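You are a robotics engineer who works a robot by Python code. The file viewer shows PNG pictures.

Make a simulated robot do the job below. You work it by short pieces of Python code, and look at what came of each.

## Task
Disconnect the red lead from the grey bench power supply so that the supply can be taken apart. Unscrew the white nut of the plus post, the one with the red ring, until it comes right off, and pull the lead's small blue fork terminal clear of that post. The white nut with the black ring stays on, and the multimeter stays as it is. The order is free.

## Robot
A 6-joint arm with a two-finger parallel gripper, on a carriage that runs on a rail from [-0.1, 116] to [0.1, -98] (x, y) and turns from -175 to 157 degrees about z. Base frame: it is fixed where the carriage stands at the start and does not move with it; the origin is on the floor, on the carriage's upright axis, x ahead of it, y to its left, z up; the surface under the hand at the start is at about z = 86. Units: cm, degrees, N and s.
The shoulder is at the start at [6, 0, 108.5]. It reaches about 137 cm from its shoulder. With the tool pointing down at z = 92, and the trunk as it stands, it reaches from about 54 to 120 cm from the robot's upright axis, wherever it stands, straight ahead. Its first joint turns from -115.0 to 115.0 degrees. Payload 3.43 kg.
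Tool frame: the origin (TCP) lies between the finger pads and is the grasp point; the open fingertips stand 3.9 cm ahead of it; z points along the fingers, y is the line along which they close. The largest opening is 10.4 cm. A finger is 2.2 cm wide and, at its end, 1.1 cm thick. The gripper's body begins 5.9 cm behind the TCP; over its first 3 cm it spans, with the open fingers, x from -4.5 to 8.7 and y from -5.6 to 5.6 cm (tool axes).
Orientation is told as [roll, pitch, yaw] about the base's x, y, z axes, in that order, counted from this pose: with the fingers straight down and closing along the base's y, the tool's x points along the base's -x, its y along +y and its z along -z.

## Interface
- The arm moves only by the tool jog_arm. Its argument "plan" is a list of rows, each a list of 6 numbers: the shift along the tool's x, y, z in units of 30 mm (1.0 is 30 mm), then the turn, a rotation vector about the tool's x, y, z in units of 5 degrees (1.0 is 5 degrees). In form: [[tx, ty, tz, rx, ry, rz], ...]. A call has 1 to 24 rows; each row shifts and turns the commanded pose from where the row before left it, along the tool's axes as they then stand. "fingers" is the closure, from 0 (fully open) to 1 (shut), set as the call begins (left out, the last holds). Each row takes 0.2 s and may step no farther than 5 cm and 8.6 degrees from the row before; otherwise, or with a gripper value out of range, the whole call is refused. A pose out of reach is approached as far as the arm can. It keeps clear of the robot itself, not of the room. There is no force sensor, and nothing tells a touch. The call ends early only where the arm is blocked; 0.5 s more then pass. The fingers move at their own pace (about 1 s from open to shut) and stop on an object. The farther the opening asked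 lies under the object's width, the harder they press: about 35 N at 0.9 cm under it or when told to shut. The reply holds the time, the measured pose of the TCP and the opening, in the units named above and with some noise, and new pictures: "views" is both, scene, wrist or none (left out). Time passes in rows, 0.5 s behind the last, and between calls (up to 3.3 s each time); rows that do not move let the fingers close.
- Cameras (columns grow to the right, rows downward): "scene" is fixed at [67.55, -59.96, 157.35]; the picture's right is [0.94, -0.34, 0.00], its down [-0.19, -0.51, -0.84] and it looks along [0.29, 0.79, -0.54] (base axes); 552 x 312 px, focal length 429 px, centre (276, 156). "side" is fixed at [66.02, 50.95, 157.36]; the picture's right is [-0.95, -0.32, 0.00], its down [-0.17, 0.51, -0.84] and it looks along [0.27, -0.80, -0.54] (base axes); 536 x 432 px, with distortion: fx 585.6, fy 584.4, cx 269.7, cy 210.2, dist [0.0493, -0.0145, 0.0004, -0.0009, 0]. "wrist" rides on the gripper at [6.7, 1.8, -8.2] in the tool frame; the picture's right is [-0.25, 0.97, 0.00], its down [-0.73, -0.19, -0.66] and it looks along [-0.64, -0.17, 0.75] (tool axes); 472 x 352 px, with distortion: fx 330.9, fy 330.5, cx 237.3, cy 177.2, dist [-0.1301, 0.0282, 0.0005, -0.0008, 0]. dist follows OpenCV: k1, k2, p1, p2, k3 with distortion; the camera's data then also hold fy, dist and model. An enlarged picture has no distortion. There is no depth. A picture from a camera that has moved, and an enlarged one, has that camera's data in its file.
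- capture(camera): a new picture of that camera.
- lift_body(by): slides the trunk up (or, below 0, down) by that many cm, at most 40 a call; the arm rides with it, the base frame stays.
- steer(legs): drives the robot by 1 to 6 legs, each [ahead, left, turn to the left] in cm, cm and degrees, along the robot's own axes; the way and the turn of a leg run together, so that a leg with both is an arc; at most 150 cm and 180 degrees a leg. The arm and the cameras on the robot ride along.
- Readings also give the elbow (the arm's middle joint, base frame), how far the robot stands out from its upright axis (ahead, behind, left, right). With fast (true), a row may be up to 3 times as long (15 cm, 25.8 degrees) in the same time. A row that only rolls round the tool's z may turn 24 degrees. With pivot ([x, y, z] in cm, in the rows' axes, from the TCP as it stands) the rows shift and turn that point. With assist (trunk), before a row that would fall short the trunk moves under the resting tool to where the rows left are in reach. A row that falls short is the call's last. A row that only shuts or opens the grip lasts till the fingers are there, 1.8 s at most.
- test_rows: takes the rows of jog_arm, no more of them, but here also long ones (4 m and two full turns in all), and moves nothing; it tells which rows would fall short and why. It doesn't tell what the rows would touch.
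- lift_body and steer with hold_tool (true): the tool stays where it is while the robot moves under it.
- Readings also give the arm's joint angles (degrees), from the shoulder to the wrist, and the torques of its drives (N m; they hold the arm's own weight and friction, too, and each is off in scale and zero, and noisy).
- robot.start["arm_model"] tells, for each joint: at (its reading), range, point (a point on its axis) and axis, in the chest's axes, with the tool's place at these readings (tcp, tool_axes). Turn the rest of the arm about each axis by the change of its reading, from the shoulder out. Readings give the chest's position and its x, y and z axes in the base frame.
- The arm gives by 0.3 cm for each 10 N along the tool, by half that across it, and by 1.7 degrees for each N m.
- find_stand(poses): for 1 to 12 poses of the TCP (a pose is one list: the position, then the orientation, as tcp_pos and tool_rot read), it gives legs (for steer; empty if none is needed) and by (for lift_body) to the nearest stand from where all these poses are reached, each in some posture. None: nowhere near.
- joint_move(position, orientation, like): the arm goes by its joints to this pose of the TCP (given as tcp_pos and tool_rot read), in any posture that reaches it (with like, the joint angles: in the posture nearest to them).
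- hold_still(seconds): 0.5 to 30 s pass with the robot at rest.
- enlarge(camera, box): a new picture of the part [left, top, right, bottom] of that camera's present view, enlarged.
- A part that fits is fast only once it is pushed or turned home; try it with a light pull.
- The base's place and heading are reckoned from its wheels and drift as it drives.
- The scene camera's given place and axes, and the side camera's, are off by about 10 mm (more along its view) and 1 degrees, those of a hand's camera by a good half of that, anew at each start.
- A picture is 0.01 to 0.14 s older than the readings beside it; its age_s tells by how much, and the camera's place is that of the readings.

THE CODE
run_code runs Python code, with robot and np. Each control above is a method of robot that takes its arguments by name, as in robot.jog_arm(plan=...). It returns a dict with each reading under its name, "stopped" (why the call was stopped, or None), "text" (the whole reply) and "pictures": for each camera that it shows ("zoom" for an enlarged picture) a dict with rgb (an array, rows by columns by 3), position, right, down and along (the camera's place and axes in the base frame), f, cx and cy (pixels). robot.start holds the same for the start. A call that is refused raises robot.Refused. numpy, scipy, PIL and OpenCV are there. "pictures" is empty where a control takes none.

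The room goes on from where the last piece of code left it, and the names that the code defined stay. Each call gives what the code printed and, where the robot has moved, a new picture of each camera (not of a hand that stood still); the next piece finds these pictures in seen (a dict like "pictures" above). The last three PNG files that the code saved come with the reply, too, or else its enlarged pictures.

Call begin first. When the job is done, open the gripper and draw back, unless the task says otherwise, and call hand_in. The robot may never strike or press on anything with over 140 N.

Request:
begin()

```text
The code runs in /workdir/runs/start0.
clock: 0.0
tcp_pos: [80.97, -4.9, 136.36]
tool_rot: [0.0, 0.0, 0.0]
finger_gap: 10.41
joint angles: [3.7, 22.4, 0.0, 89.1, 0.0, 68.5, -3.7]
joint torques: [-0.13, -43.69, 0.57, -15.74, 0.53, 0.1, -0.24]
elbow: [36.62, -1.79, 170.63]
trunk travel left (down, up): [-70.0, 29.0]
robot x, y, heading: [0.04, 0.15, 0.0]
stands out: [86.3, 28.5, 139.1, 121.0]
chest position: [-0.01, 0.08, 108.52]
chest axes: [[1.0, 0.0, 0.0], [0.0, 1.0, 0.0], [0.0, 0.0, 1.0]]
at 0 s; pictures: scene, wrist, side
```

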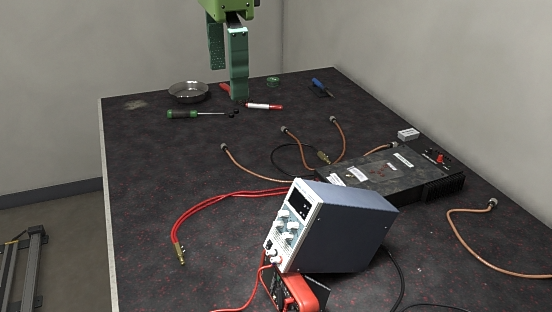

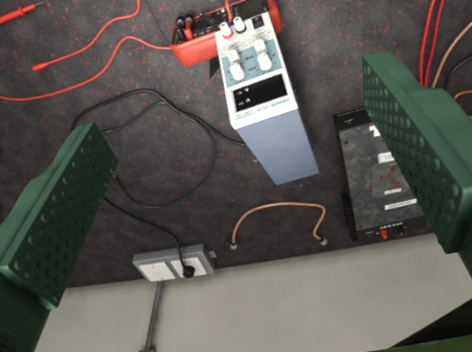

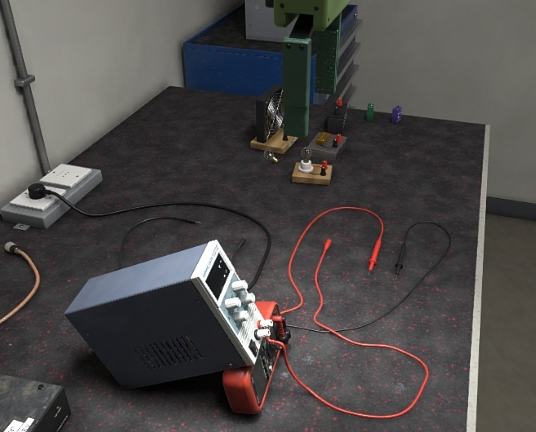

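```python
import json
print({k:(v if k not in('pictures','text') else None) for k,v in robot.start.items()})
from PIL import Image
def sv(p,name):
    Image.fromarray(p['rgb']).save(name)
a=robot.enlarge(camera='side',box=[220,280,310,370]); print({k:v for k,v in a['pictures']['zoom'].items() if k!='rgb'})
b=robot.enlarge(camera='scene',box=[240,215,320,295])
c=robot.enlarge(camera='wrist',box=[190,0,290,100])
Z0=dict(side=a['pictures']['zoom'],scene=b['pictures']['zoom'],wrist=c['pictures']['zoom'])
for k,v in Z0.items(): print(k,v['rgb'].shape)
```

```text
{'stopped': None, 'text': None, 'clock': 0.0, 'tcp_pos': [80.97, -4.9, 136.36], 'tool_rot': [0.0, 0.0, 0.0], 'finger_gap': 10.41, 'joint angles': [3.7, 22.4, 0.0, 89.1, 0.0, 68.5, -3.7], 'joint torques': [-0.13, -43.69, 0.57, -15.74, 0.53, 0.1, -0.24], 'elbow': [36.62, -1.79, 170.63], 'trunk travel left (down, up)': [-70.0, 29.0], 'robot x, y, heading': [0.04, 0.15, 0.0], 'stands out': [86.3, 28.5, 139.1, 121.0], 'chest position': [-0.01, 0.08, 108.52], 'chest axes': [[1.0, 0.0, 0.0], [0.0, 1.0, 0.0], [0.0, 0.0, 1.0]], 'pictures': None, 'arm_model': {'at': [3.68, 22.44, 0.0, 89.11, -0.01, 68.45, -3.67], 'range': [[-112.0, 112.0], [-18.0, 155.0], [0.0, 0.0], [2.0, 147.0], [-164.0, 164.0], [-115.0, 115.0], [-172.0, 172.0]], 'point': [[6.0, 0.0, -10.0], [6.0, 0.0, 0.0], [13.88, -0.51, 19.13], [36.56, -1.97, 62.01], [51.92, -2.96, 60.92], [80.96, -4.82, 49.43], [80.96, -4.83, 42.43]], 'axis': [[0.0, 0.0, -1.0], [0.0642, 0.9979, 0.0], [0.0, 0.0, 0.0], [0.0642, 0.9979, 0.0], [0.9282, -0.0597, -0.3672], [0.0642, 0.9979, -0.0002], [0.0, -0.0002, -1.0]], 'slides': [False, False, False, False, False, False, False], 'tcp': [80.96, -4.83, 27.98], 'tool_axes': [[-1.0, 0.0001, 0.0], [0.0001, 1.0, -0.0002], [0.0, -0.0002, -1.0]]}}
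{'position': array([ 66.02,  50.95, 157.36]), 'right': array([-0.9469, -0.3215,  0.    ]), 'down': array([-0.1733,  0.5104, -0.8423]), 'along': array([ 0.2708, -0.7976, -0.539 ]), 'f': 2834.5, 'cx': 290.6, 'cy': -338.1, 'age_s': 0.046}
side (434, 536, 3)
scene (312, 552, 3)
wrist (351, 472, 3)
at 0 s; pictures: 002_zoom.png, 003_zoom.png, 004_zoom.png
```

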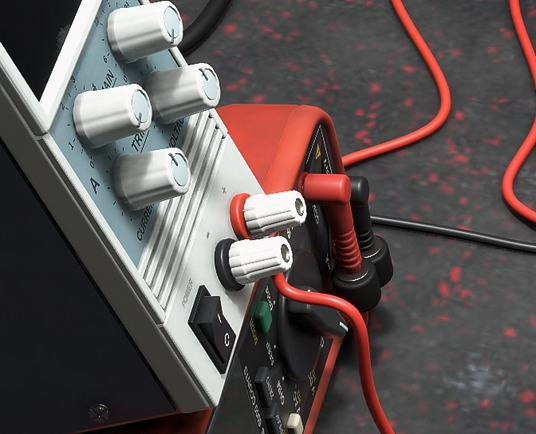

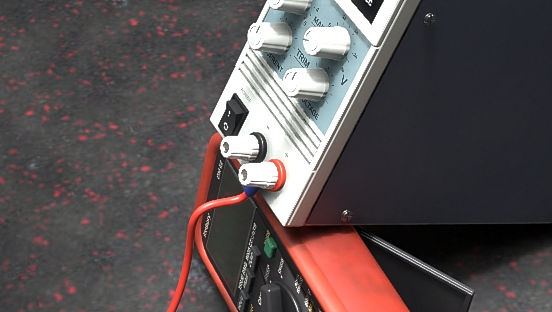

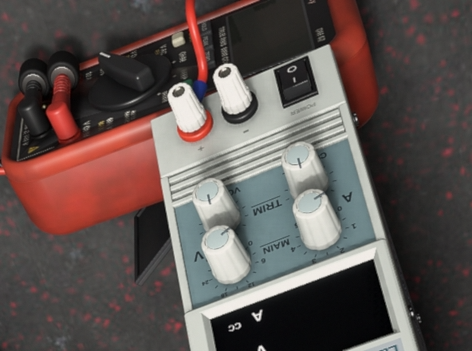

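```python
import cv2
from scipy.spatial.transform import Rotation as Rot
np.set_printoptions(precision=2,suppress=True,linewidth=150)
def ray(p,u,v):
    if 'dist' in p and p['dist'] is not None and np.any(np.array(p['dist'])!=0):
        K=np.array([[p['f'],0,p['cx']],[0,p.get('fy',p['f']),p['cy']],[0,0,1]])
        x,y=cv2.undistortPoints(np.array([[[u,v]]],float),K,np.array(p['dist'],float))[0,0]
    else:
        x=(u-p['cx'])/p['f']; y=(v-p['cy'])/p.get('fy',p['f'])
    d=x*np.array(p['right'])+y*np.array(p['down'])+np.array(p['along'])
    return np.array(p['position'],float),d/np.linalg.norm(d)
def proj(p,X):
    d=np.array(X,float)-np.array(p['position'])
    x=d@np.array(p['right'])/(d@np.array(p['along'])); y=d@np.array(p['down'])/(d@np.array(p['along']))
    if 'dist' in p and p['dist'] is not None:
        k1,k2,p1,p2,k3=p['dist']; r=x*x+y*y; s=1+k1*r+k2*r*r+k3*r**3
        x,y=x*s+2*p1*x*y+p2*(r+2*x*x), y*s+p1*(r+2*y*y)+2*p2*x*y
    return np.array([x*p['f']+p['cx'],y*p.get('fy',p['f'])+p['cy']])
def tri(obs):
    A=np.zeros((3,3));b=np.zeros(3);rs=[]
    for p,u,v in obs:
        o,d=ray(p,u,v);M=np.eye(3)-np.outer(d,d);A+=M;b+=M@o;rs.append((o,M))
    X=np.linalg.solve(A,b)
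    return X,[round(float(np.linalg.norm(M@(X-o))),2) for o,M in rs]
S,C,W=Z0['side'],Z0['scene'],Z0['wrist']
print('red tip',tri([(S,300,207),(C,244,176),(W,180,92)]))
print('blk tip',tri([(S,286,253),(C,225,146),(W,224,73)]))
print('red base',tri([(S,240,214),(C,277,175),(W,195,126)]))
print('blk base',tri([(S,226,265),(C,258,147),(W,239,106)]))
print(robot.start['pictures']['wrist'].keys())
a=robot.enlarge(camera='side',box=[50,220,320,432])
b=robot.enlarge(camera='scene',box=[230,165,420,312])
c=robot.enlarge(camera='wrist',box=[150,0,350,200])
Z1=dict(side=a['pictures']['zoom'],scene=b['pictures']['zoom'],wrist=c['pictures']['zoom'])
```

```text
red tip (array([85.88, -7.87, 98.79]), [0.31, 0.15, 0.37])
blk tip (array([85.63, -5.91, 98.89]), [0.34, 0.21, 0.42])
red base (array([87.6 , -7.71, 98.08]), [0.23, 0.15, 0.3])
blk base (array([87.34, -5.71, 98.01]), [0.28, 0.2, 0.34])
dict_keys(['position', 'right', 'down', 'along', 'f', 'cx', 'cy', 'fy', 'dist', 'model', 'age_s', 'rgb'])
at 0 s; pictures: 005_zoom.png, 006_zoom.png, 007_zoom.png
```

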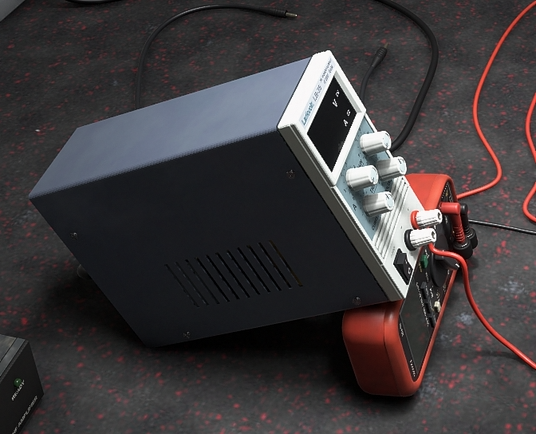

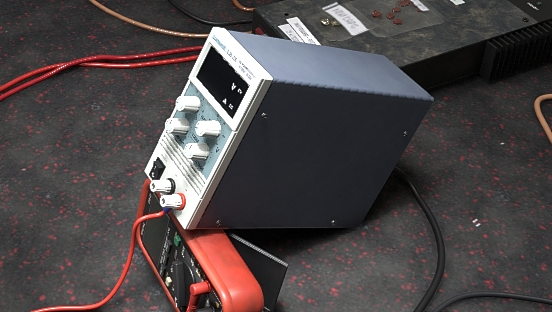

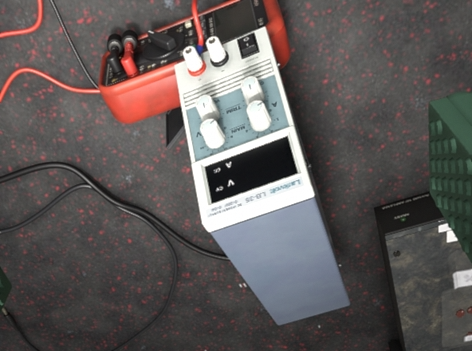

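```python
S,C,W=Z1['side'],Z1['scene'],Z1['wrist']
P={}
P['tf+']=tri([(S,280,125),(W,313,197),(C,213,27)])
P['tf-']=tri([(S,330,51),(W,208,230),(C,271,78)])
P['bf+']=tri([(S,404,297),(W,261,25),(C,144,172)])
P['bf-']=tri([(W,174,64),(C,189,230)])
P['tr+']=tri([(S,29,196),(W,350,306)])
P['tr-']=tri([(S,77,128),(W,279,324),(C,434,98)])
for k,v in P.items(): print(k,v)
def un(v): v=np.array(v,float); return v/np.linalg.norm(v)
for a,b in [('tf+','tr+'),('tf-','tr-'),('tf+','bf+'),('tf-','bf-'),('tf+','tf-'),('bf+','bf-'),('tr+','tr-')]:
    d=P[a][0]-P[b][0]; print(a,b,np.round(un(d),3),np.linalg.norm(d))
print(robot.start['text'])
```

```text
tf+ (array([ 93.72,  -0.7 , 110.69]), [0.36, 0.74, 0.64])
tf- (array([ 94.56,  -8.85, 110.78]), [0.64, 0.43, 0.21])
bf+ (array([86.21, -1.89, 96.54]), [0.27, 0.41, 0.27])
bf- (array([87.4 , -9.81, 96.91]), [0.05, 0.05])
tr+ (array([113.62,   1.39, 100.59]), [0.39, 0.39])
tr- (array([114.1 ,  -5.99, 100.87]), [0.22, 0.39, 0.21])
tf+ tr+ [-0.89 -0.09  0.45] 22.407031434012275
tf- tr- [-0.88 -0.13  0.45] 22.10056761170973
tf+ bf+ [0.47 0.07 0.88] 16.06400206455707
tf- bf- [0.46 0.06 0.89] 15.633556178189748
tf+ tf- [-0.1   0.99 -0.01] 8.198028791748529
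bf+ bf- [-0.15  0.99 -0.05] 8.018858409947056
tr+ tr- [-0.07  1.   -0.04] 7.4032056082660755
clock: 0.0
tcp_pos: [80.97, -4.9, 136.36]
tool_rot: [0.0, 0.0, 0.0]
finger_gap: 10.41
joint angles: [3.7, 22.4, 0.0, 89.1, 0.0, 68.5, -3.7]
joint torques: [-0.13, -43.69, 0.57, -15.74, 0.53, 0.1, -0.24]
elbow: [36.62, -1.79, 170.63]
trunk travel left (down, up): [-70.0, 29.0]
robot x, y, heading: [0.04, 0.15, 0.0]
stands out: [86.3, 28.5, 139.1, 121.0]
chest position: [-0.01, 0.08, 108.52]
chest axes: [[1.0, 0.0, 0.0], [0.0, 1.0, 0.0], [0.0, 0.0, 1.0]]
at 0 s; pictures: none, as the robot has not moved
```

```python
R0=np.diag([-1.,1,-1])
def Rof(rpy): return Rot.from_euler('xyz',rpy,degrees=True).as_matrix()@R0
def rpyof(R): return Rot.from_matrix(R@R0.T).as_euler('xyz',degrees=True)
last=robot.start
def pose(r=None):
    r=r or last
    return np.array(r['tcp_pos'],float),Rof(r['tool_rot'])
cmd=list(pose())
def rows_to(p0,Ra,p1,Rb,step=3.0,ang=7.0,nmin=1):
    rv=Rot.from_matrix(Ra.T@Rb).as_rotvec()
    n=int(max(nmin,np.ceil(np.linalg.norm(p1-p0)/step),np.ceil(np.degrees(np.linalg.norm(rv))/ang)))
    rows=[];R=Ra.copy()
    for i in range(n):
        d=R.T@((p1-p0)/n)
        rows.append([*(d/3.0),*(np.degrees(rv/n)/5)])
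        R=R@Rot.from_rotvec(rv/n).as_matrix()
    return [[float(x) for x in r] for r in rows]
def show(r):
    print('t',r['clock'],'pos',r['tcp_pos'],'rot',r['tool_rot'],'gap',r['finger_gap'],'stop',r['stopped'],'\n  q',r['joint angles'],'tq',r['joint torques'])
n_=un([-0.882,-0.11,0.455]); l_=un(np.cross([0,0,1],-n_)); u_=np.cross(-n_,l_)
print(n_,l_,u_)
tip0=np.array([85.88,-7.87,98.79])
def Rtool(roll,n=None):
    # roll 0: camera on -l side; positive roll = about +n (counter-clockwise seen from the front = unscrewing)
    n=n_ if n is None else n
    l=un(np.cross([0,0,1],-n))
    z=-n;x=-l;y=np.cross(z,x)
    return Rot.from_rotvec(n*np.radians(roll)).as_matrix()@np.column_stack([x,y,z])
pt=tip0+14*n_
rows=rows_to(*cmd,pt,Rtool(0))
print(len(rows),pt,rpyof(Rtool(0)))
r=robot.test_rows(plan=rows);print(r['text'])
```

```text
[-0.88 -0.11  0.46] [-0.12  0.99  0.  ] [0.45 0.06 0.89]
16 [ 73.51  -9.41 105.17] [-62.89   0.    97.11]
would fall short: row 11, 12, 13, 14, 15, 16 (row 11: joint 4 at its end (1 is at the shoulder); short by 0.8 cm and 3.0 degrees; another posture of the arm reaches the last pose; with assist the robot looks for a place from which the rows are in reach)
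at 0 s; pictures: scene, wrist, side
```

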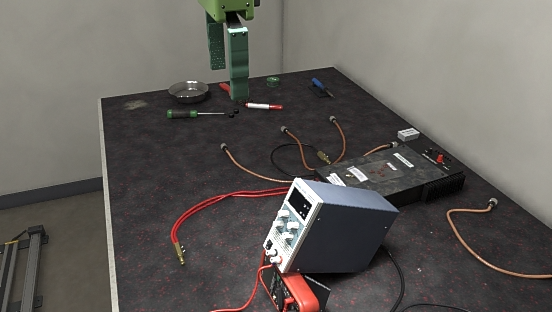

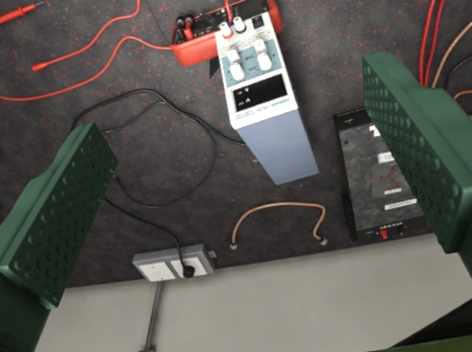

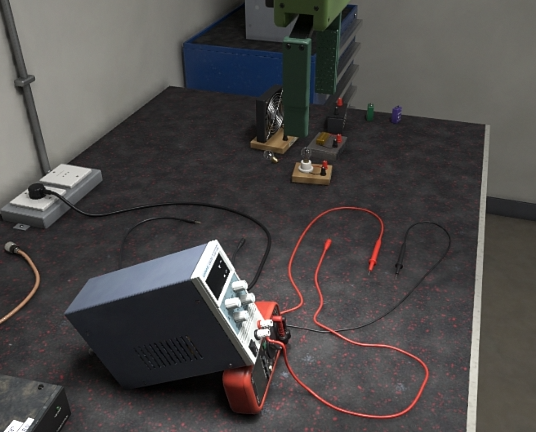

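```python
from scipy.optimize import least_squares
AM=robot.start['arm_model']
def fk(q,chest):
    T=np.eye(4)
    for i in range(7):
        ax=np.array(AM['axis'][i],float)
        if np.linalg.norm(ax)<.5: continue
        R=Rot.from_rotvec(un(ax)*np.radians(q[i]-AM['at'][i])).as_matrix();p=np.array(AM['point'][i])
        M=np.eye(4);M[:3,:3]=R;M[:3,3]=p-R@p;T=T@M
    return (T[:3,:3]@np.array(AM['tcp'])+T[:3,3]+chest), T[:3,:3]@np.array(AM['tool_axes']).T
def ik(p,R,chest,q0):
    def f(x):
        q=np.insert(x,2,0);pp,RR=fk(q,chest)
        return np.r_[pp-p,30*Rot.from_matrix(RR@R.T).as_rotvec()]
    s=least_squares(f,np.delete(np.array(q0,float),2));return np.insert(s.x,2,0),s.cost
for dy in (0,):
  for dz in (-30,-20,-10,0,10,20,28):
    ch=np.array([0,dy,108.5+dz])
    print(dz,[ik(tip0+d*n_,Rtool(0),ch,[5,30,0,130,0,-50,90])[0].round(0) for d in (3,9,14)])
for dy in (-30,-20,20,30,40):
  for dz in (0,20):
    ch=np.array([0,dy,108.5+dz])
    print(dy,dz,[ik(tip0+d*n_,Rtool(0),ch,[5,30,0,130,0,-50,90])[0].round(0) for d in (3,9,14)])
```

```text
-30 [array([ 10.,  19.,   0., 122., -36., -27., 295.]), array([ 12.,  14.,   0., 126., -41., -27., 298.]), array([ 14.,   9.,   0., 129., -45., -26., 303.])]
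-20 [array([ 10.,  26.,   0., 127., -26., -37., 283.]), array([ 12.,  21.,   0., 132., -28., -38., 284.]), array([ 14.,  17.,   0., 135., -31., -37., 286.])]
-10 [array([ 10.,  34.,   0., 130., -21., -48., 276.]), array([ 12.,  30.,   0., 136., -22., -49., 276.]), array([ 14.,  26.,   0., 140., -24., -50., 276.])]
0 [array([ 10.,  43.,   0., 132., -18., -58., 272.]), array([ 12.,  40.,   0., 138., -19., -61., 271.]), array([ 14.,  37.,   0., 143., -21., -63., 270.])]
10 [array([ 10.,  53.,   0., 131., -17., -67., 269.]), array([ 12.,  50.,   0., 138., -18., -71., 267.]), array([ 14.,  48.,   0., 143., -19., -74., 266.])]
20 [array([ 10.,  63.,   0., 128., -16., -73., 267.]), array([ 12.,  61.,   0., 135., -17., -78., 265.]), array([ 14.,  59.,   0., 141., -19., -82., 263.])]
28 [array([ 10.,  70.,   0., 125., -16., -77., 266.]), array([ 12.,  69.,   0., 132., -17., -82., 263.]), array([ 14.,  68.,   0., 138., -18., -87., 261.])]
-30 0 [array([-18.,  44.,   0., 129.,  12., -56., 268.]), array([-20.,  40.,   0., 135.,  13., -59., 269.]), array([-21.,  37.,   0., 141.,  14., -61., 269.])]
-30 20 [array([-18.,  63.,   0., 126.,  11., -71., 272.]), array([-20.,  60.,   0., 133.,  11., -76., 273.]), array([-21.,  59.,   0., 139.,  12., -80., 274.])]
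-20 0 [array([ -9.,  43.,   0., 132.,   2., -58., 270.]), array([ -9.,  40.,   0., 139.,   2., -61., 270.]), array([-10.,  37.,   0., 144.,   2., -63., 270.])]
-20 20 [array([ -9.,  63.,   0., 128.,   2., -74., 270.]), array([ -9.,  61.,   0., 136.,   2., -80., 271.]), array([-10.,  60.,   0., 142.,   2., -84., 271.])]
20 0 [array([ 28.,  45.,   0., 123., -39., -54., 278.]), array([ 31.,  41.,   0., 129., -41., -55., 277.]), array([ 33.,  38.,   0., 133., -44., -56., 277.])]
20 20 [array([ 28.,  63.,   0., 120., -34., -65., 268.]), array([ 31.,  60.,   0., 126., -36., -68., 266.]), array([ 33.,  58.,   0., 131., -38., -70., 264.])]
30 0 [array([ 35.,  47.,   0., 117., -50., -51., 284.]), array([ 38.,  43.,   0., 122., -52., -53., 284.]), array([ 41.,  40.,   0., 125., -55., -54., 283.])]
30 20 [array([ 35.,  63.,   0., 113., -43., -60., 273.]), array([ 38.,  60.,   0., 119., -45., -63., 270.]), array([ 41.,  58.,   0., 124., -47., -64., 268.])]
40 0 [array([ 41.,  49.,   0., 108., -61., -49., 292.]), array([ 44.,  45.,   0., 113., -63., -51., 292.]), array([ 47.,  43.,   0., 116., -66., -52., 292.])]
40 20 [array([ 41.,  64.,   0., 105., -53., -56., 279.]), array([ 44.,  61.,   0., 111., -55., -58., 277.]), array([ 47.,  59.,   0., 115., -57., -59., 276.])]
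at 0 s; pictures: none, as the robot has not moved
```

```python
ph=np.array([75,-9.3,132.])
q,c=ik(ph,Rtool(0),np.array([0,0,108.5]),[12,20,0,130,-20,-40,-89]);print(q,c)
last=robot.joint_move(position=ph.tolist(),orientation=rpyof(Rtool(0)).tolist(),like=q.tolist());show(last);print(last['text'])
```

```text
[ 13.11  12.26   0.   129.34 -39.63 -28.84 -63.56] 8.403463409445768e-28
t 4.2 pos [75.08, -9.31, 131.89] rot [-62.8, -0.2, 96.9] gap 10.41 stop None 
  q [13.1, 12.3, 0.0, 129.3, -39.5, -28.8, -63.4] tq [-0.06, -30.75, 1.64, -14.27, 0.56, -0.9, -0.08]
clock: 4.2
tcp_pos: [75.08, -9.31, 131.89]
tool_rot: [-62.8, -0.2, 96.9]
finger_gap: 10.41
joint angles: [13.1, 12.3, 0.0, 129.3, -39.5, -28.8, -63.4]
joint torques: [-0.06, -30.75, 1.64, -14.27, 0.56, -0.9, -0.08]
elbow: [24.81, -4.07, 174.69]
trunk travel left (down, up): [-70.0, 29.0]
robot x, y, heading: [0.04, 0.15, 0.0]
stands out: [81.5, 28.5, 139.1, 121.0]
chest position: [-0.01, 0.07, 108.52]
chest axes: [[1.0, 0.0, 0.0], [0.0, 1.0, 0.0001], [0.0, -0.0001, 1.0]]
at 4 s; pictures: scene, wrist, side
```

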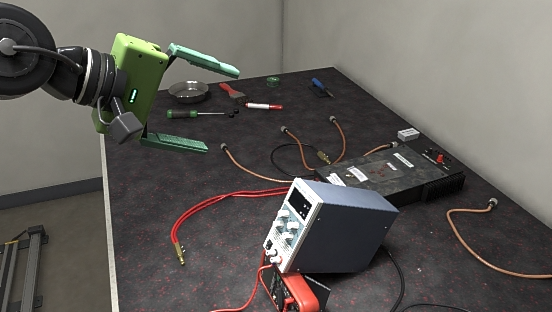

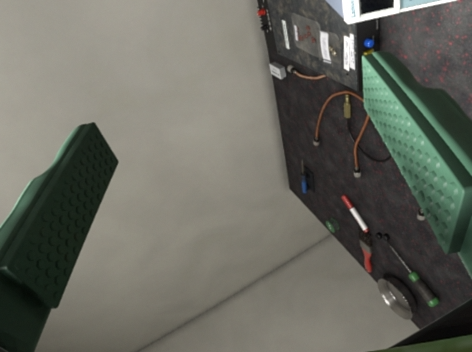

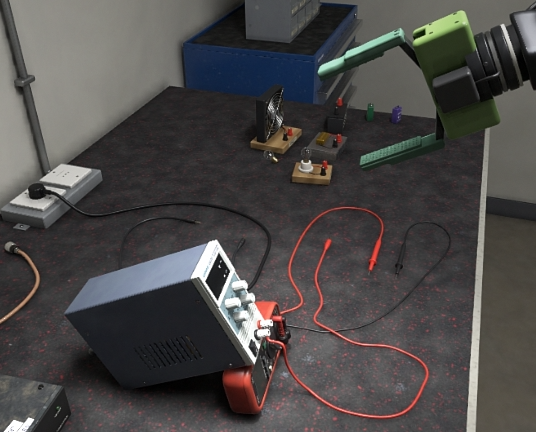

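```python
def go(p,R,fingers=None,step=3.0,ang=7.0,nmin=1,views='none',pre=0):
    global last,cmd
    p=np.array(p,float)
    rows=[[0.]*6]*pre+rows_to(cmd[0],cmd[1],p,R,step,ang,nmin)
    while rows:
        kw={} if fingers is None else dict(fingers=fingers)
        last=robot.jog_arm(plan=rows[:24],views=views,**kw); rows=rows[24:]
        if last['stopped']:
            print('STOPPED',last['stopped']); cmd=list(pose()); return last
    cmd=[p,R]
    return last
def grip(f,n=1):
    global last
    last=robot.jog_arm(plan=[[0.]*6]*n,fingers=f,views='none'); return last
def zoom(cam,box,name=None):
    p=robot.enlarge(camera=cam,box=[int(b) for b in box])['pictures']['zoom']
    if name: sv(p,name)
    return p
cmd=list(pose())
F={}
F['open']=(zoom('side',[300,10,500,190]),zoom('scene',[130,30,290,170]),robot.capture(camera='wrist')['pictures']['wrist'],pose())
grip(0.85);show(last)
F['.85']=(zoom('side',[300,10,500,190],'a.png'),zoom('scene',[130,30,290,170],'b.png'),zoom('wrist',[150,50,330,230],'c.png'),pose())
```

```text
t 5.1 pos [75.07, -9.3, 131.89] rot [-62.8, -0.2, 97.0] gap 1.58 stop None 
  q [13.1, 12.3, 0.0, 129.3, -39.5, -28.8, -63.4] tq [-0.33, -30.54, 1.82, -13.44, 0.6, -1.13, -0.13]
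at 5 s; pictures: scene, wrist, side, a.png, b.png, c.png
```

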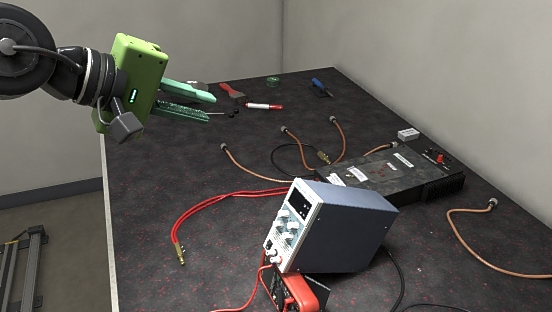

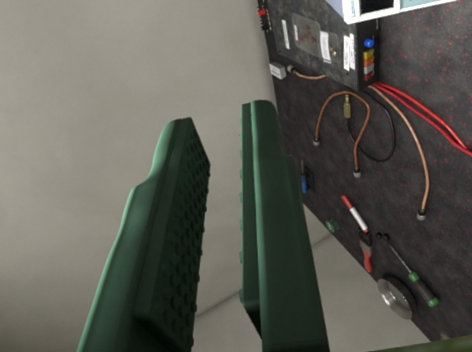

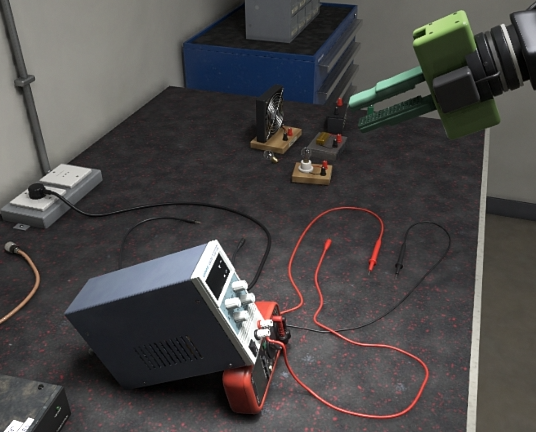

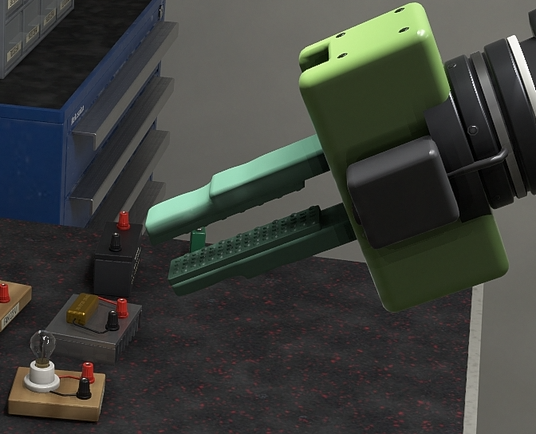

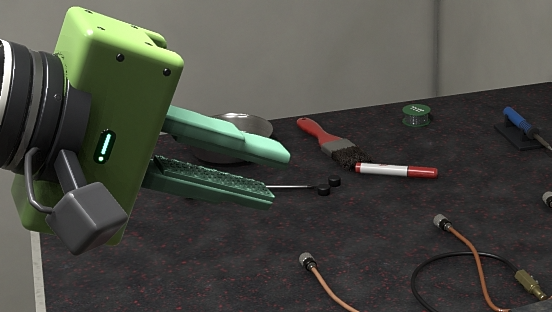

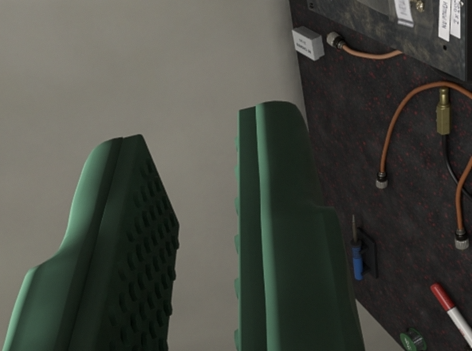

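```python
def T2B(v,ps=None):
    p,R=ps or pose(); return p+R@np.array(v,float)
w=F['.85'][2]
for v in [(1.1,-.79,3.9),(-1.1,-.79,3.9),(1.1,.79,3.9),(-1.1,.79,3.9),(1.1,1.89,3.9),(1.1,-1.89,3.9)]:
    print(v,proj(w,T2B(v)).round(0),proj(F['.85'][0],T2B(v)).round(0),proj(F['.85'][1],T2B(v)).round(0))
pt=tip0+12*n_
rows=rows_to(*cmd,pt,Rtool(0))
print(robot.test_rows(plan=rows)['text'])
go(pt,Rtool(0),fingers=0.6);show(last)
```

```text
(1.1, -0.79, 3.9) [188.  91.] [110. 249.] [316. 190.]
(-1.1, -0.79, 3.9) [215. 174.] [104. 268.] [302. 176.]
(1.1, 0.79, 3.9) [260.  73.] [123. 278.] [306. 214.]
(-1.1, 0.79, 3.9) [281. 160.] [118. 297.] [293. 198.]
(1.1, 1.89, 3.9) [312.  61.] [132. 298.] [299. 230.]
(1.1, -1.89, 3.9) [139. 103.] [100. 228.] [323. 174.]
every row is in reach
t 7.6 pos [75.15, -9.36, 104.33] rot [-62.8, 0.2, 97.5] gap 4.2 stop None 
  q [13.2, 38.0, 0.0, 140.9, -20.8, -61.7, -89.8] tq [-0.6, -45.89, 1.85, -4.49, 0.35, -1.27, -0.2]
at 8 s; pictures: scene, wrist, side
```

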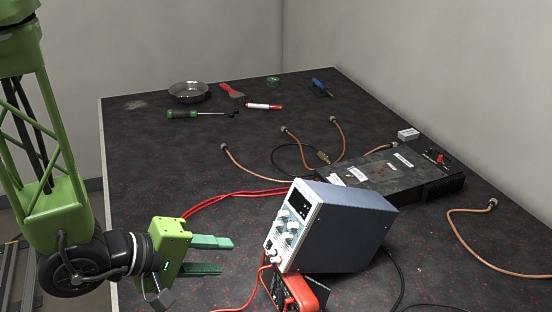

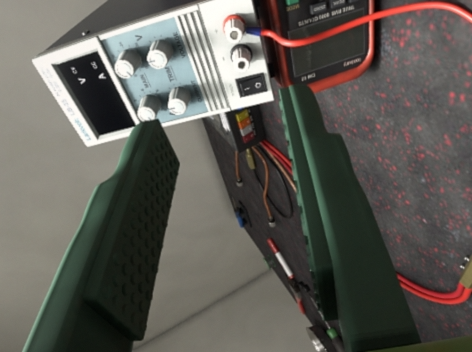

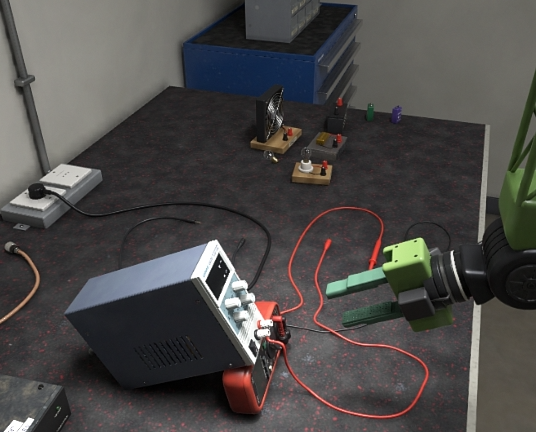

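```python
V=[]
def wz(X,half=60,name=None):
    global last
    full=robot.capture(camera='wrist')['pictures']['wrist']
    u,v=proj(full,X)
    hw=half;hh=half*352/472
    u=np.clip(u,hw,472-hw);v=np.clip(v,hh,352-hh)
    r=robot.enlarge(camera='wrist',box=[int(u-hw),int(v-hh),int(u+hw),int(v+hh)])
    p=r['pictures']['zoom']
    p['pose']=pose(r) if 'tcp_pos' in r else pose()
    p['full']=full
    if name: Image.fromarray(p['rgb']).resize((p['rgb'].shape[1]*2,p['rgb'].shape[0]*2),Image.BICUBIC).save(name)
    return p
mid=tip0+1*l_+2*u_-1*n_
V.append(wz(mid,90,'a.png'))
go(tip0+9*n_-3*l_,Rtool(0),fingers=0.3);last=robot.hold_still(seconds=0.5);show(last)
V.append(wz(mid,100,'b.png'))
go(tip0+10*n_+2*u_,Rtool(-90),fingers=0.3);last=robot.hold_still(seconds=0.5);show(last)
V.append(wz(mid,100,'c.png'))
print(V[-1].keys())
```

```text
t 8.9 pos [78.0, -11.9, 103.01] rot [-62.8, 0.1, 97.5] gap 7.28 stop None 
  q [15.1, 39.8, 0.0, 136.8, -23.1, -59.6, -88.8] tq [-0.52, -48.57, 2.12, -5.74, 0.63, -1.17, -0.09]
t 12.4 pos [77.91, -8.95, 105.2] rot [-0.7, -63.0, 8.0] gap 7.28 stop None 
  q [12.1, 37.5, 0.0, 137.7, -20.2, -58.5, 1.4] tq [-0.52, -47.76, 2.49, -6.35, 0.29, -1.07, -0.32]
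dict_keys(['position', 'right', 'down', 'along', 'f', 'cx', 'cy', 'age_s', 'rgb', 'pose', 'full'])
at 12 s; pictures: scene, wrist, side, a.png, b.png, c.png
```

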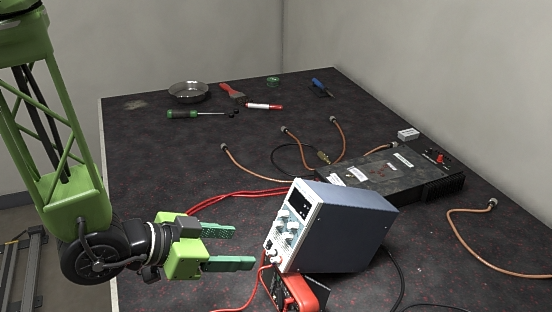

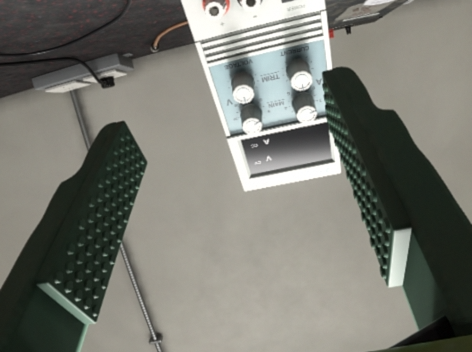

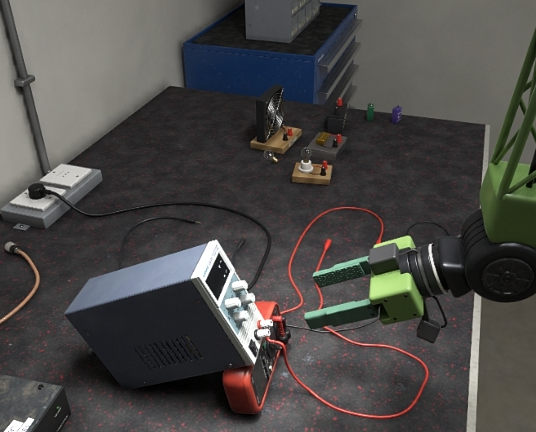

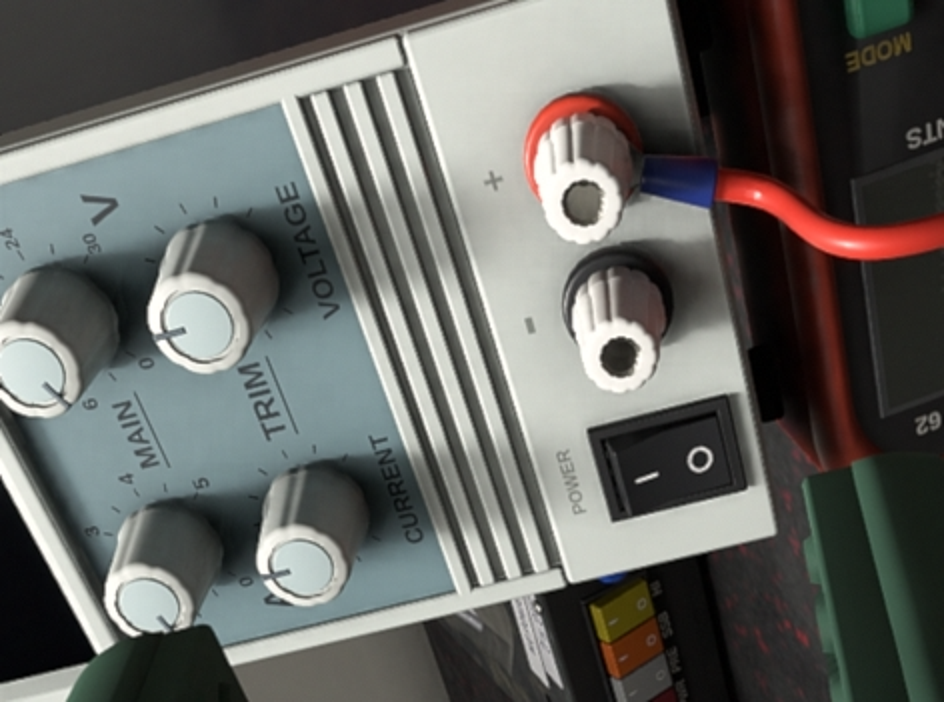

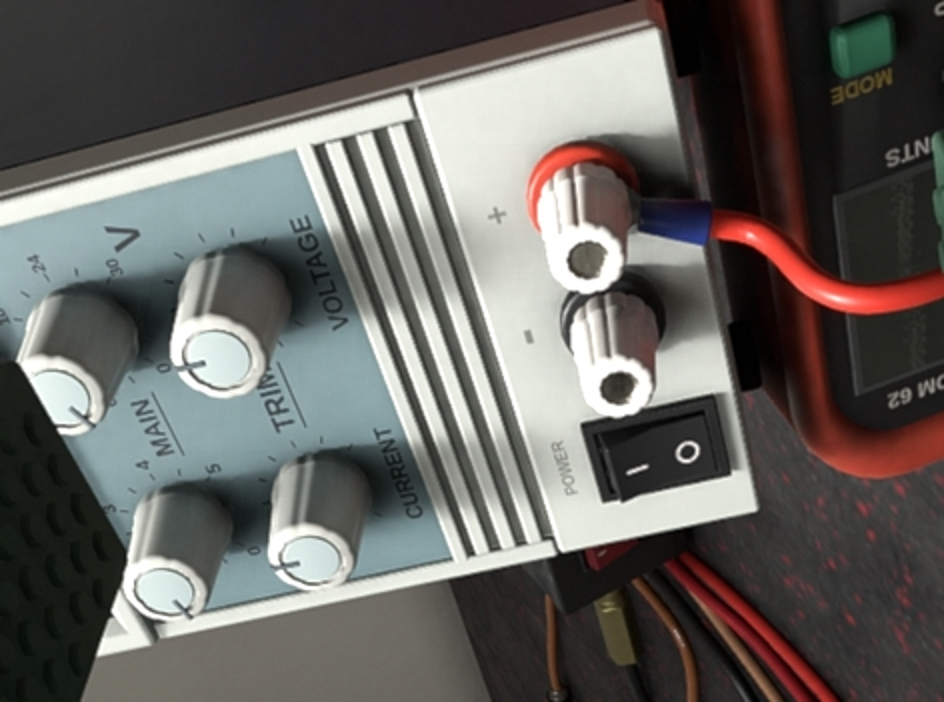

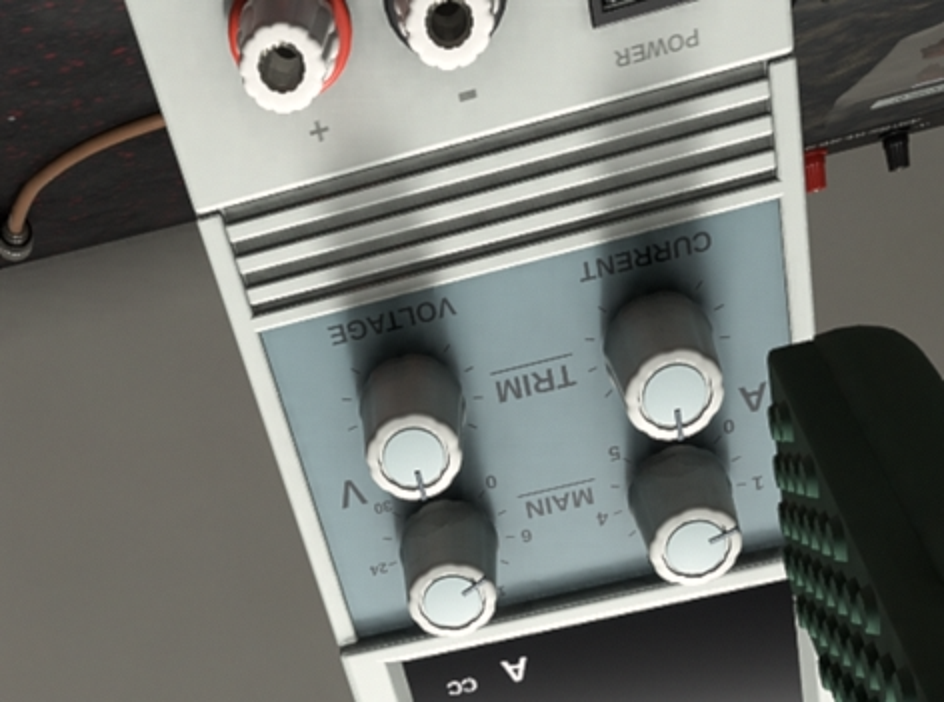

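```python
go(tip0+9*n_+0*u_+2*l_,Rtool(-175),fingers=0.3);last=robot.hold_still(seconds=0.5);show(last)
V.append(wz(mid,100,'a.png'))
go(tip0+9*n_+0*u_,Rtool(-60),fingers=0.3,ang=20)
go(tip0+9*n_+1*u_,Rtool(70),fingers=0.3,ang=8);last=robot.hold_still(seconds=0.5);show(last)
V.append(wz(mid,100,'b.png'))
go(tip0+7*n_,Rtool(0),fingers=0.3,ang=8);last=robot.hold_still(seconds=0.5);show(last)
V.append(wz(mid,110,'c.png'))
```

```text
t 15.8 pos [77.66, -7.09, 102.97] rot [62.9, -4.6, -80.6] gap 7.28 stop None 
  q [10.1, 39.8, 0.0, 138.7, -17.6, -61.6, 85.2] tq [-0.47, -48.27, 1.25, -5.83, 0.48, -1.07, -0.35]
Traceback (most recent call last):
  File "code10", line 3, in <module>
    go(tip0+9*n_+0*u_,Rtool(-60),fingers=0.3,ang=20)
    ~~^^^^^^^^^^^^^^^^^^^^^^^^^^^^^^^^^^^^^^^^^^^^^^
  File "code7", line 7, in go
    last=robot.jog_arm(plan=rows[:24],views=views,**kw); rows=rows[24:]
Refused: row 1 steps farther than a row can; nothing moved
at 16 s; pictures: scene, wrist, side, a.png
```

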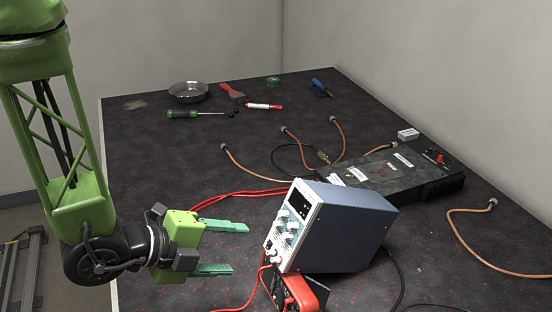

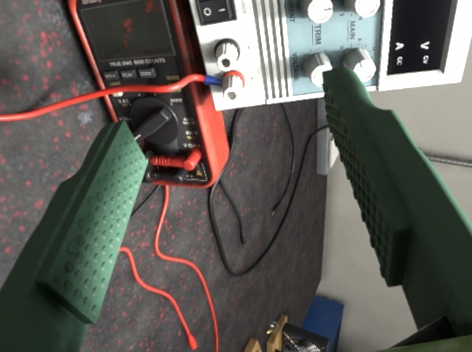

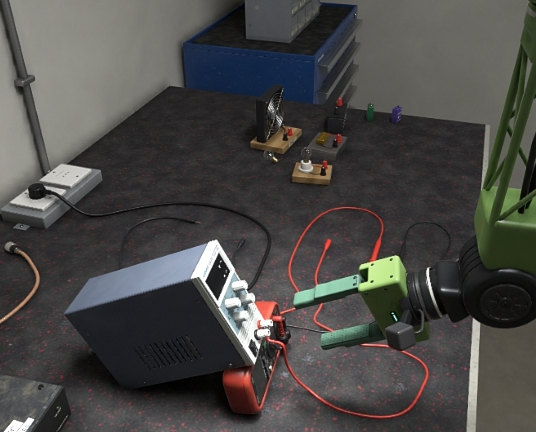

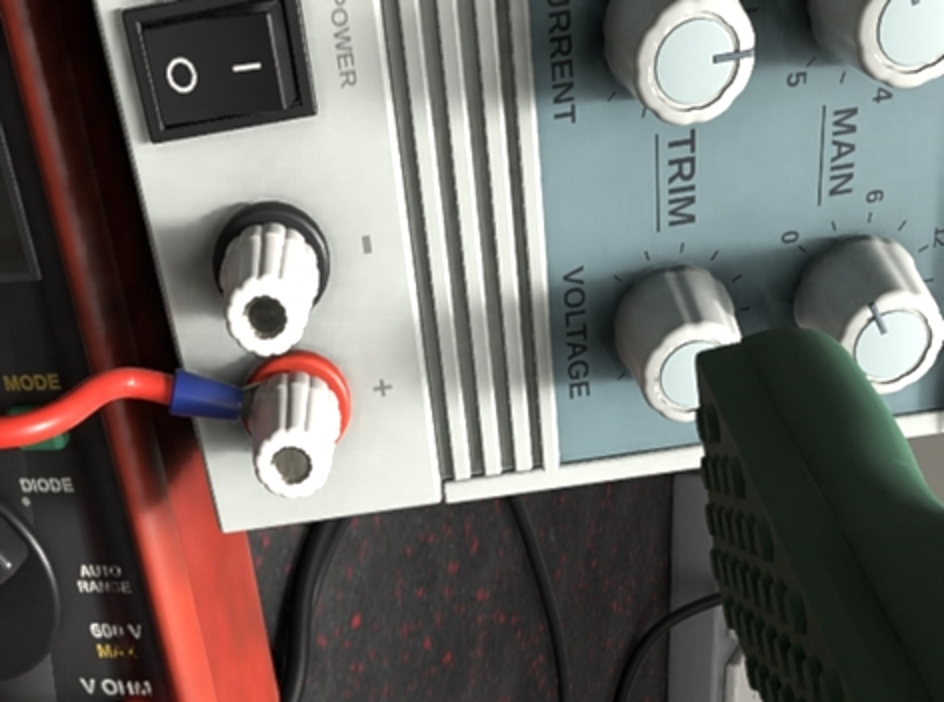

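```python
go(tip0+9*n_+0*u_,Rtool(-60),fingers=0.3,ang=8)
go(tip0+9*n_+1*u_,Rtool(70),fingers=0.3,ang=8);last=robot.hold_still(seconds=0.5);show(last)
V.append(wz(mid,100,'b.png'))
go(tip0+7*n_,Rtool(0),fingers=0.3,ang=8);last=robot.hold_still(seconds=0.5);show(last)
V.append(wz(mid,110,'c.png'))
```

```text
t 23.5 pos [78.32, -8.78, 103.78] rot [-33.7, 57.1, 148.5] gap 7.28 stop None 
  q [11.9, 39.0, 0.0, 137.5, -19.5, -59.9, -158.9] tq [-0.34, -48.76, 1.55, -4.17, 0.31, -1.4, 0.03]
t 26.2 pos [79.56, -8.84, 102.14] rot [-63.1, 0.2, 97.3] gap 7.28 stop None 
  q [11.6, 41.1, 0.0, 136.1, -19.3, -60.5, -89.2] tq [-0.84, -49.75, 1.47, -4.49, 0.4, -1.19, -0.2]
at 26 s; pictures: scene, wrist, side, b.png, c.png
```

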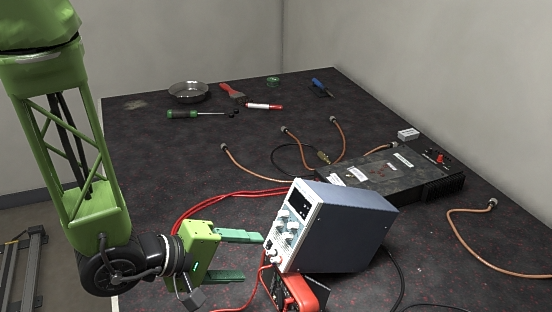

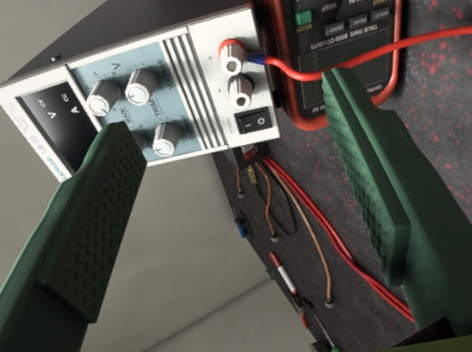

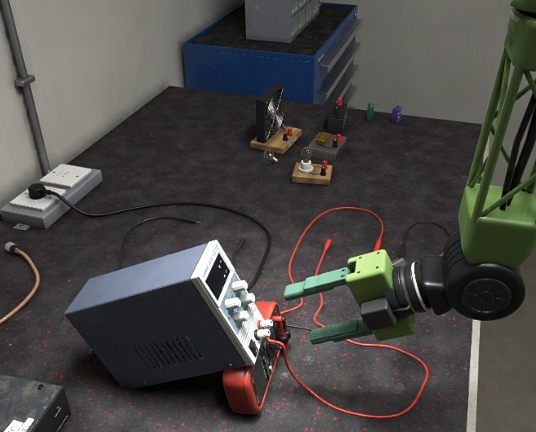

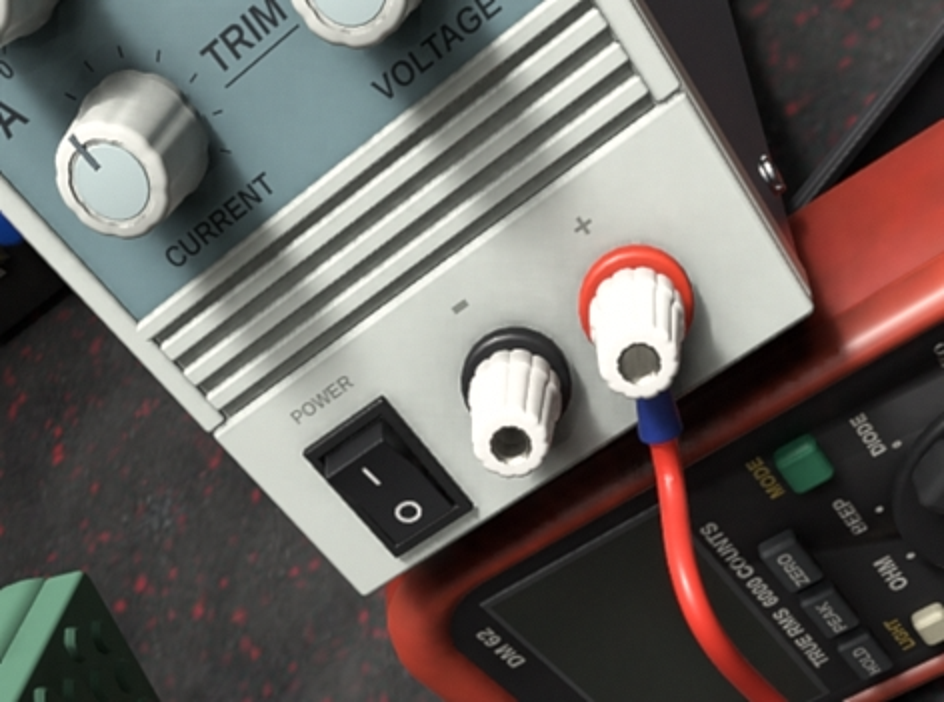

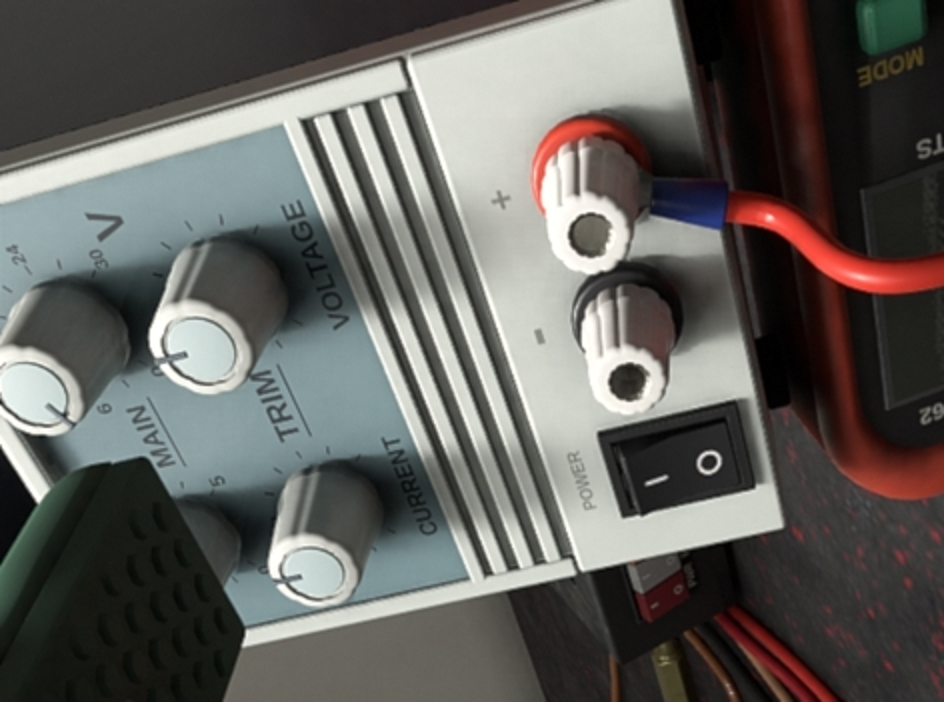

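```python
OB=[
dict(red=(582,203),blk=(619,356),plus=(493,181),minus=(531,326),O=(700,459),bfp=(775,534),vt=(198,326),ct=(302,567),gp=(567,582),gm=(405,35),cm=(148,605)),
dict(red=(587,259),blk=(617,386),plus=(497,215),minus=(529,337),O=(686,451),bfp=(757,513),vt=(218,358),ct=(311,560),gp=(559,551),gm=(417,90),bfm=(657,27),cm=(163,591)),
dict(red=(282,68),blk=(448,21),plus=(319,131),minus=(467,95),vt=(414,457),ct=(674,394),vm=(452,599),cm=(696,547),gm=(196,213),gp=(793,52)),
dict(red=(291,464),blk=(265,317),plus=(382,388),minus=(367,244),O=(181,75),bfm=(223,531),ct=(693,62),vm=(892,345),gm=(441,502)),
dict(red=(638,363),blk=(510,442),plus=(583,226),minus=(460,306),O=(408,511),bfp=(364,595),bfm=(812,311),ct=(110,180),gp=(216,433),gm=(684,92)),
dict(red=(590,234),blk=(628,381),plus=(501,200),minus=(540,337),O=(708,462),bfp=(783,526),vt=(199,349),ct=(311,571),gp=(580,571),gm=(409,57))]
def h2(uv): return ((uv[0]-.5)/2,(uv[1]-.5)/2)
names=sorted({k for o in OB for k in o})
X0=np.array([tri([(V[i],*h2(o[k])) for i,o in enumerate(OB) if k in o])[0] for k in names])
def corr(p,he,dp=None):
    # he: camera-frame translation (3) and rotation (3, deg)
    A=np.column_stack([p['right'],p['down'],p['along']]).astype(float)
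    U,_,Vt=np.linalg.svd(A);A=U@Vt
    pos=np.array(p['position'])+A@he[:3];A=A@Rot.from_rotvec(np.radians(he[3:6])).as_matrix()
    if dp is not None:
        c=p['pose'][0];Q=Rot.from_rotvec(np.radians(dp[3:])).as_matrix()
        pos=c+Q@(pos-c)+dp[:3];A=Q@A
    q={k:v for k,v in p.items()};q.update(position=pos,right=A[:,0],down=A[:,1],along=A[:,2]);return q
def res(x):
    he=x[:6];X=x[6:6+3*len(names)].reshape(-1,3);D=x[6+3*len(names):].reshape(-1,6);r=[]
    for i,o in enumerate(OB):
        q=corr(V[i],he,D[i])
        for k,uv in o.items(): r+=list((proj(q,X[names.index(k)])-h2(uv))/0.7)
    r+=list(he[:3]/0.5)+list(he[3:]/0.6)+list((D[:,:3]/0.02).ravel())+list((D[:,3:]/0.06).ravel())
    return np.array(r)
s=least_squares(res,np.r_[np.zeros(6),X0.ravel(),np.zeros(6*len(OB))])
he=s.x[:6];XP=dict(zip(names,s.x[6:6+3*len(names)].reshape(-1,3)))
cov=np.linalg.inv(s.jac.T@s.jac);sd=np.sqrt(np.diag(cov))
print('cost',s.cost,len(s.fun),'he',he,sd[:6])
for i,k in enumerate(names): print(k,XP[k],sd[6+3*i:9+3*i])
print(s.x[6+3*len(names):].reshape(-1,6))
w=corr(F['.85'][2],he)
for v in [(1.1,-.79,3.9),(-1.1,-.79,3.9),(1.1,.79,3.9),(-1.1,.79,3.9),(1.1,1.89,3.9),(1.1,-1.89,3.9)]:
    print(v,proj(w,T2B(v,F['.85'][3])).round(0))
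for ks in (['plus','minus','bfp','bfm','gp','gm'],['vt','ct','vm','cm']):
    A=np.array([XP[k] for k in ks]);U,S_,Vt=np.linalg.svd(A-A.mean(0));print(np.round(Vt[2],3).tolist(),S_)
for a,b in [('bfp','bfm'),('gp','gm'),('blk','red'),('ct','vt'),('cm','vm'),('cm','ct'),('vm','vt'),('gp','bfp'),('gm','bfm')]:
    d=XP[a]-XP[b];print(a,b,un(d).round(3).tolist(),np.linalg.norm(d))
```

```text
cost 45.1108406983192 166 he [ 0.58  0.14  0.69  0.55 -0.82  0.3 ] [0.06 0.33 0.37 0.18 0.23 0.25]
O [86.91 -3.7  97.18] [0.45 0.07 0.23]
bfm [87.58 -9.9  96.22] [0.45 0.06 0.23]
bfp [86.61 -2.09 96.29] [0.45 0.08 0.24]
blk [86.   -6.25 98.47] [0.44 0.06 0.23]
cm [ 89.31  -3.97 105.09] [0.45 0.08 0.22]
ct [ 88.27  -4.07 102.96] [0.45 0.07 0.23]
gm [89.01 -9.77 99.13] [0.45 0.06 0.23]
gp [88.07 -1.93 99.22] [0.45 0.08 0.23]
minus [88.25 -5.97 98.73] [0.45 0.06 0.23]
plus [88.44 -7.91 98.67] [0.45 0.06 0.23]
red [86.19 -8.18 98.44] [0.44 0.06 0.23]
vm [ 89.86  -7.54 105.05] [0.45 0.07 0.22]
vt [ 88.69  -7.63 102.96] [0.45 0.06 0.23]
[[-0.01  0.02 -0.02  0.01  0.05  0.03]
 [ 0.02 -0.02 -0.02 -0.04  0.03 -0.06]
 [-0.02  0.02  0.01  0.04 -0.02  0.03]
 [-0.02 -0.02 -0.04  0.    0.09 -0.03]
 [ 0.02 -0.04  0.02 -0.01 -0.05 -0.03]
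 [-0.    0.03  0.04  0.   -0.06  0.05]]
(1.1, -0.79, 3.9) [165.  82.]
(-1.1, -0.79, 3.9) [197. 171.]
(1.1, 0.79, 3.9) [241.  63.]
(-1.1, 0.79, 3.9) [266. 155.]
(1.1, 1.89, 3.9) [295.  49.]
(1.1, -1.89, 3.9) [114.  95.]
[0.893, 0.112, -0.436] [8.1  3.48 0.1 ]
[-0.877, -0.123, 0.465] [3.6  2.38 0.07]
bfp bfm [-0.123, 0.992, 0.01] 7.86858389181384
gp gm [-0.12, 0.993, 0.011] 7.893434014838455
blk red [-0.101, 0.995, 0.016] 1.9434055301122555
ct vt [-0.117, 0.993, 0.002] 3.5852306024106646
cm vm [-0.154, 0.988, 0.011] 3.617943842241161
cm ct [0.438, 0.044, 0.898] 2.368519157706701
vm vt [0.488, 0.038, 0.872] 2.4005342867293713
gp bfp [0.445, 0.048, 0.894] 3.2702816210803674
gm bfm [0.441, 0.039, 0.897] 3.248522749036426
at 26 s; pictures: none, as the robot has not moved
```

```python
go(tip0+12*n_,Rtool(0),fingers=0.0)
FT={}
ims=[]
for f,bl,br in [(0.0,(60,100,150,167),(330,30,420,97)),(0.4,(100,105,190,172),(270,50,360,117)),(0.75,(140,105,230,172),(220,75,310,142)),(0.9,(160,105,250,172),(205,85,295,152))]:
    grip(f,2)
    a=zoom('wrist',bl);b=zoom('wrist',br);FT[f]=(a,b,pose(),last['finger_gap']);print(f,last['finger_gap'],a['rgb'].shape)
    ims.append(np.hstack([a['rgb'],b['rgb']]))
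def gam(a,g=0.6): return (255*(a/255.)**g).astype(np.uint8)
Image.fromarray(gam(np.vstack(ims[:2]))).save('a.png');Image.fromarray(gam(np.vstack(ims[2:]))).save('b.png')
```

```text
0.0 10.4 (351, 472, 3)
0.4 6.19 (351, 472, 3)
0.75 2.61 (351, 472, 3)
0.9 1.02 (351, 472, 3)
at 30 s; pictures: scene, wrist, side, a.png, b.png
```

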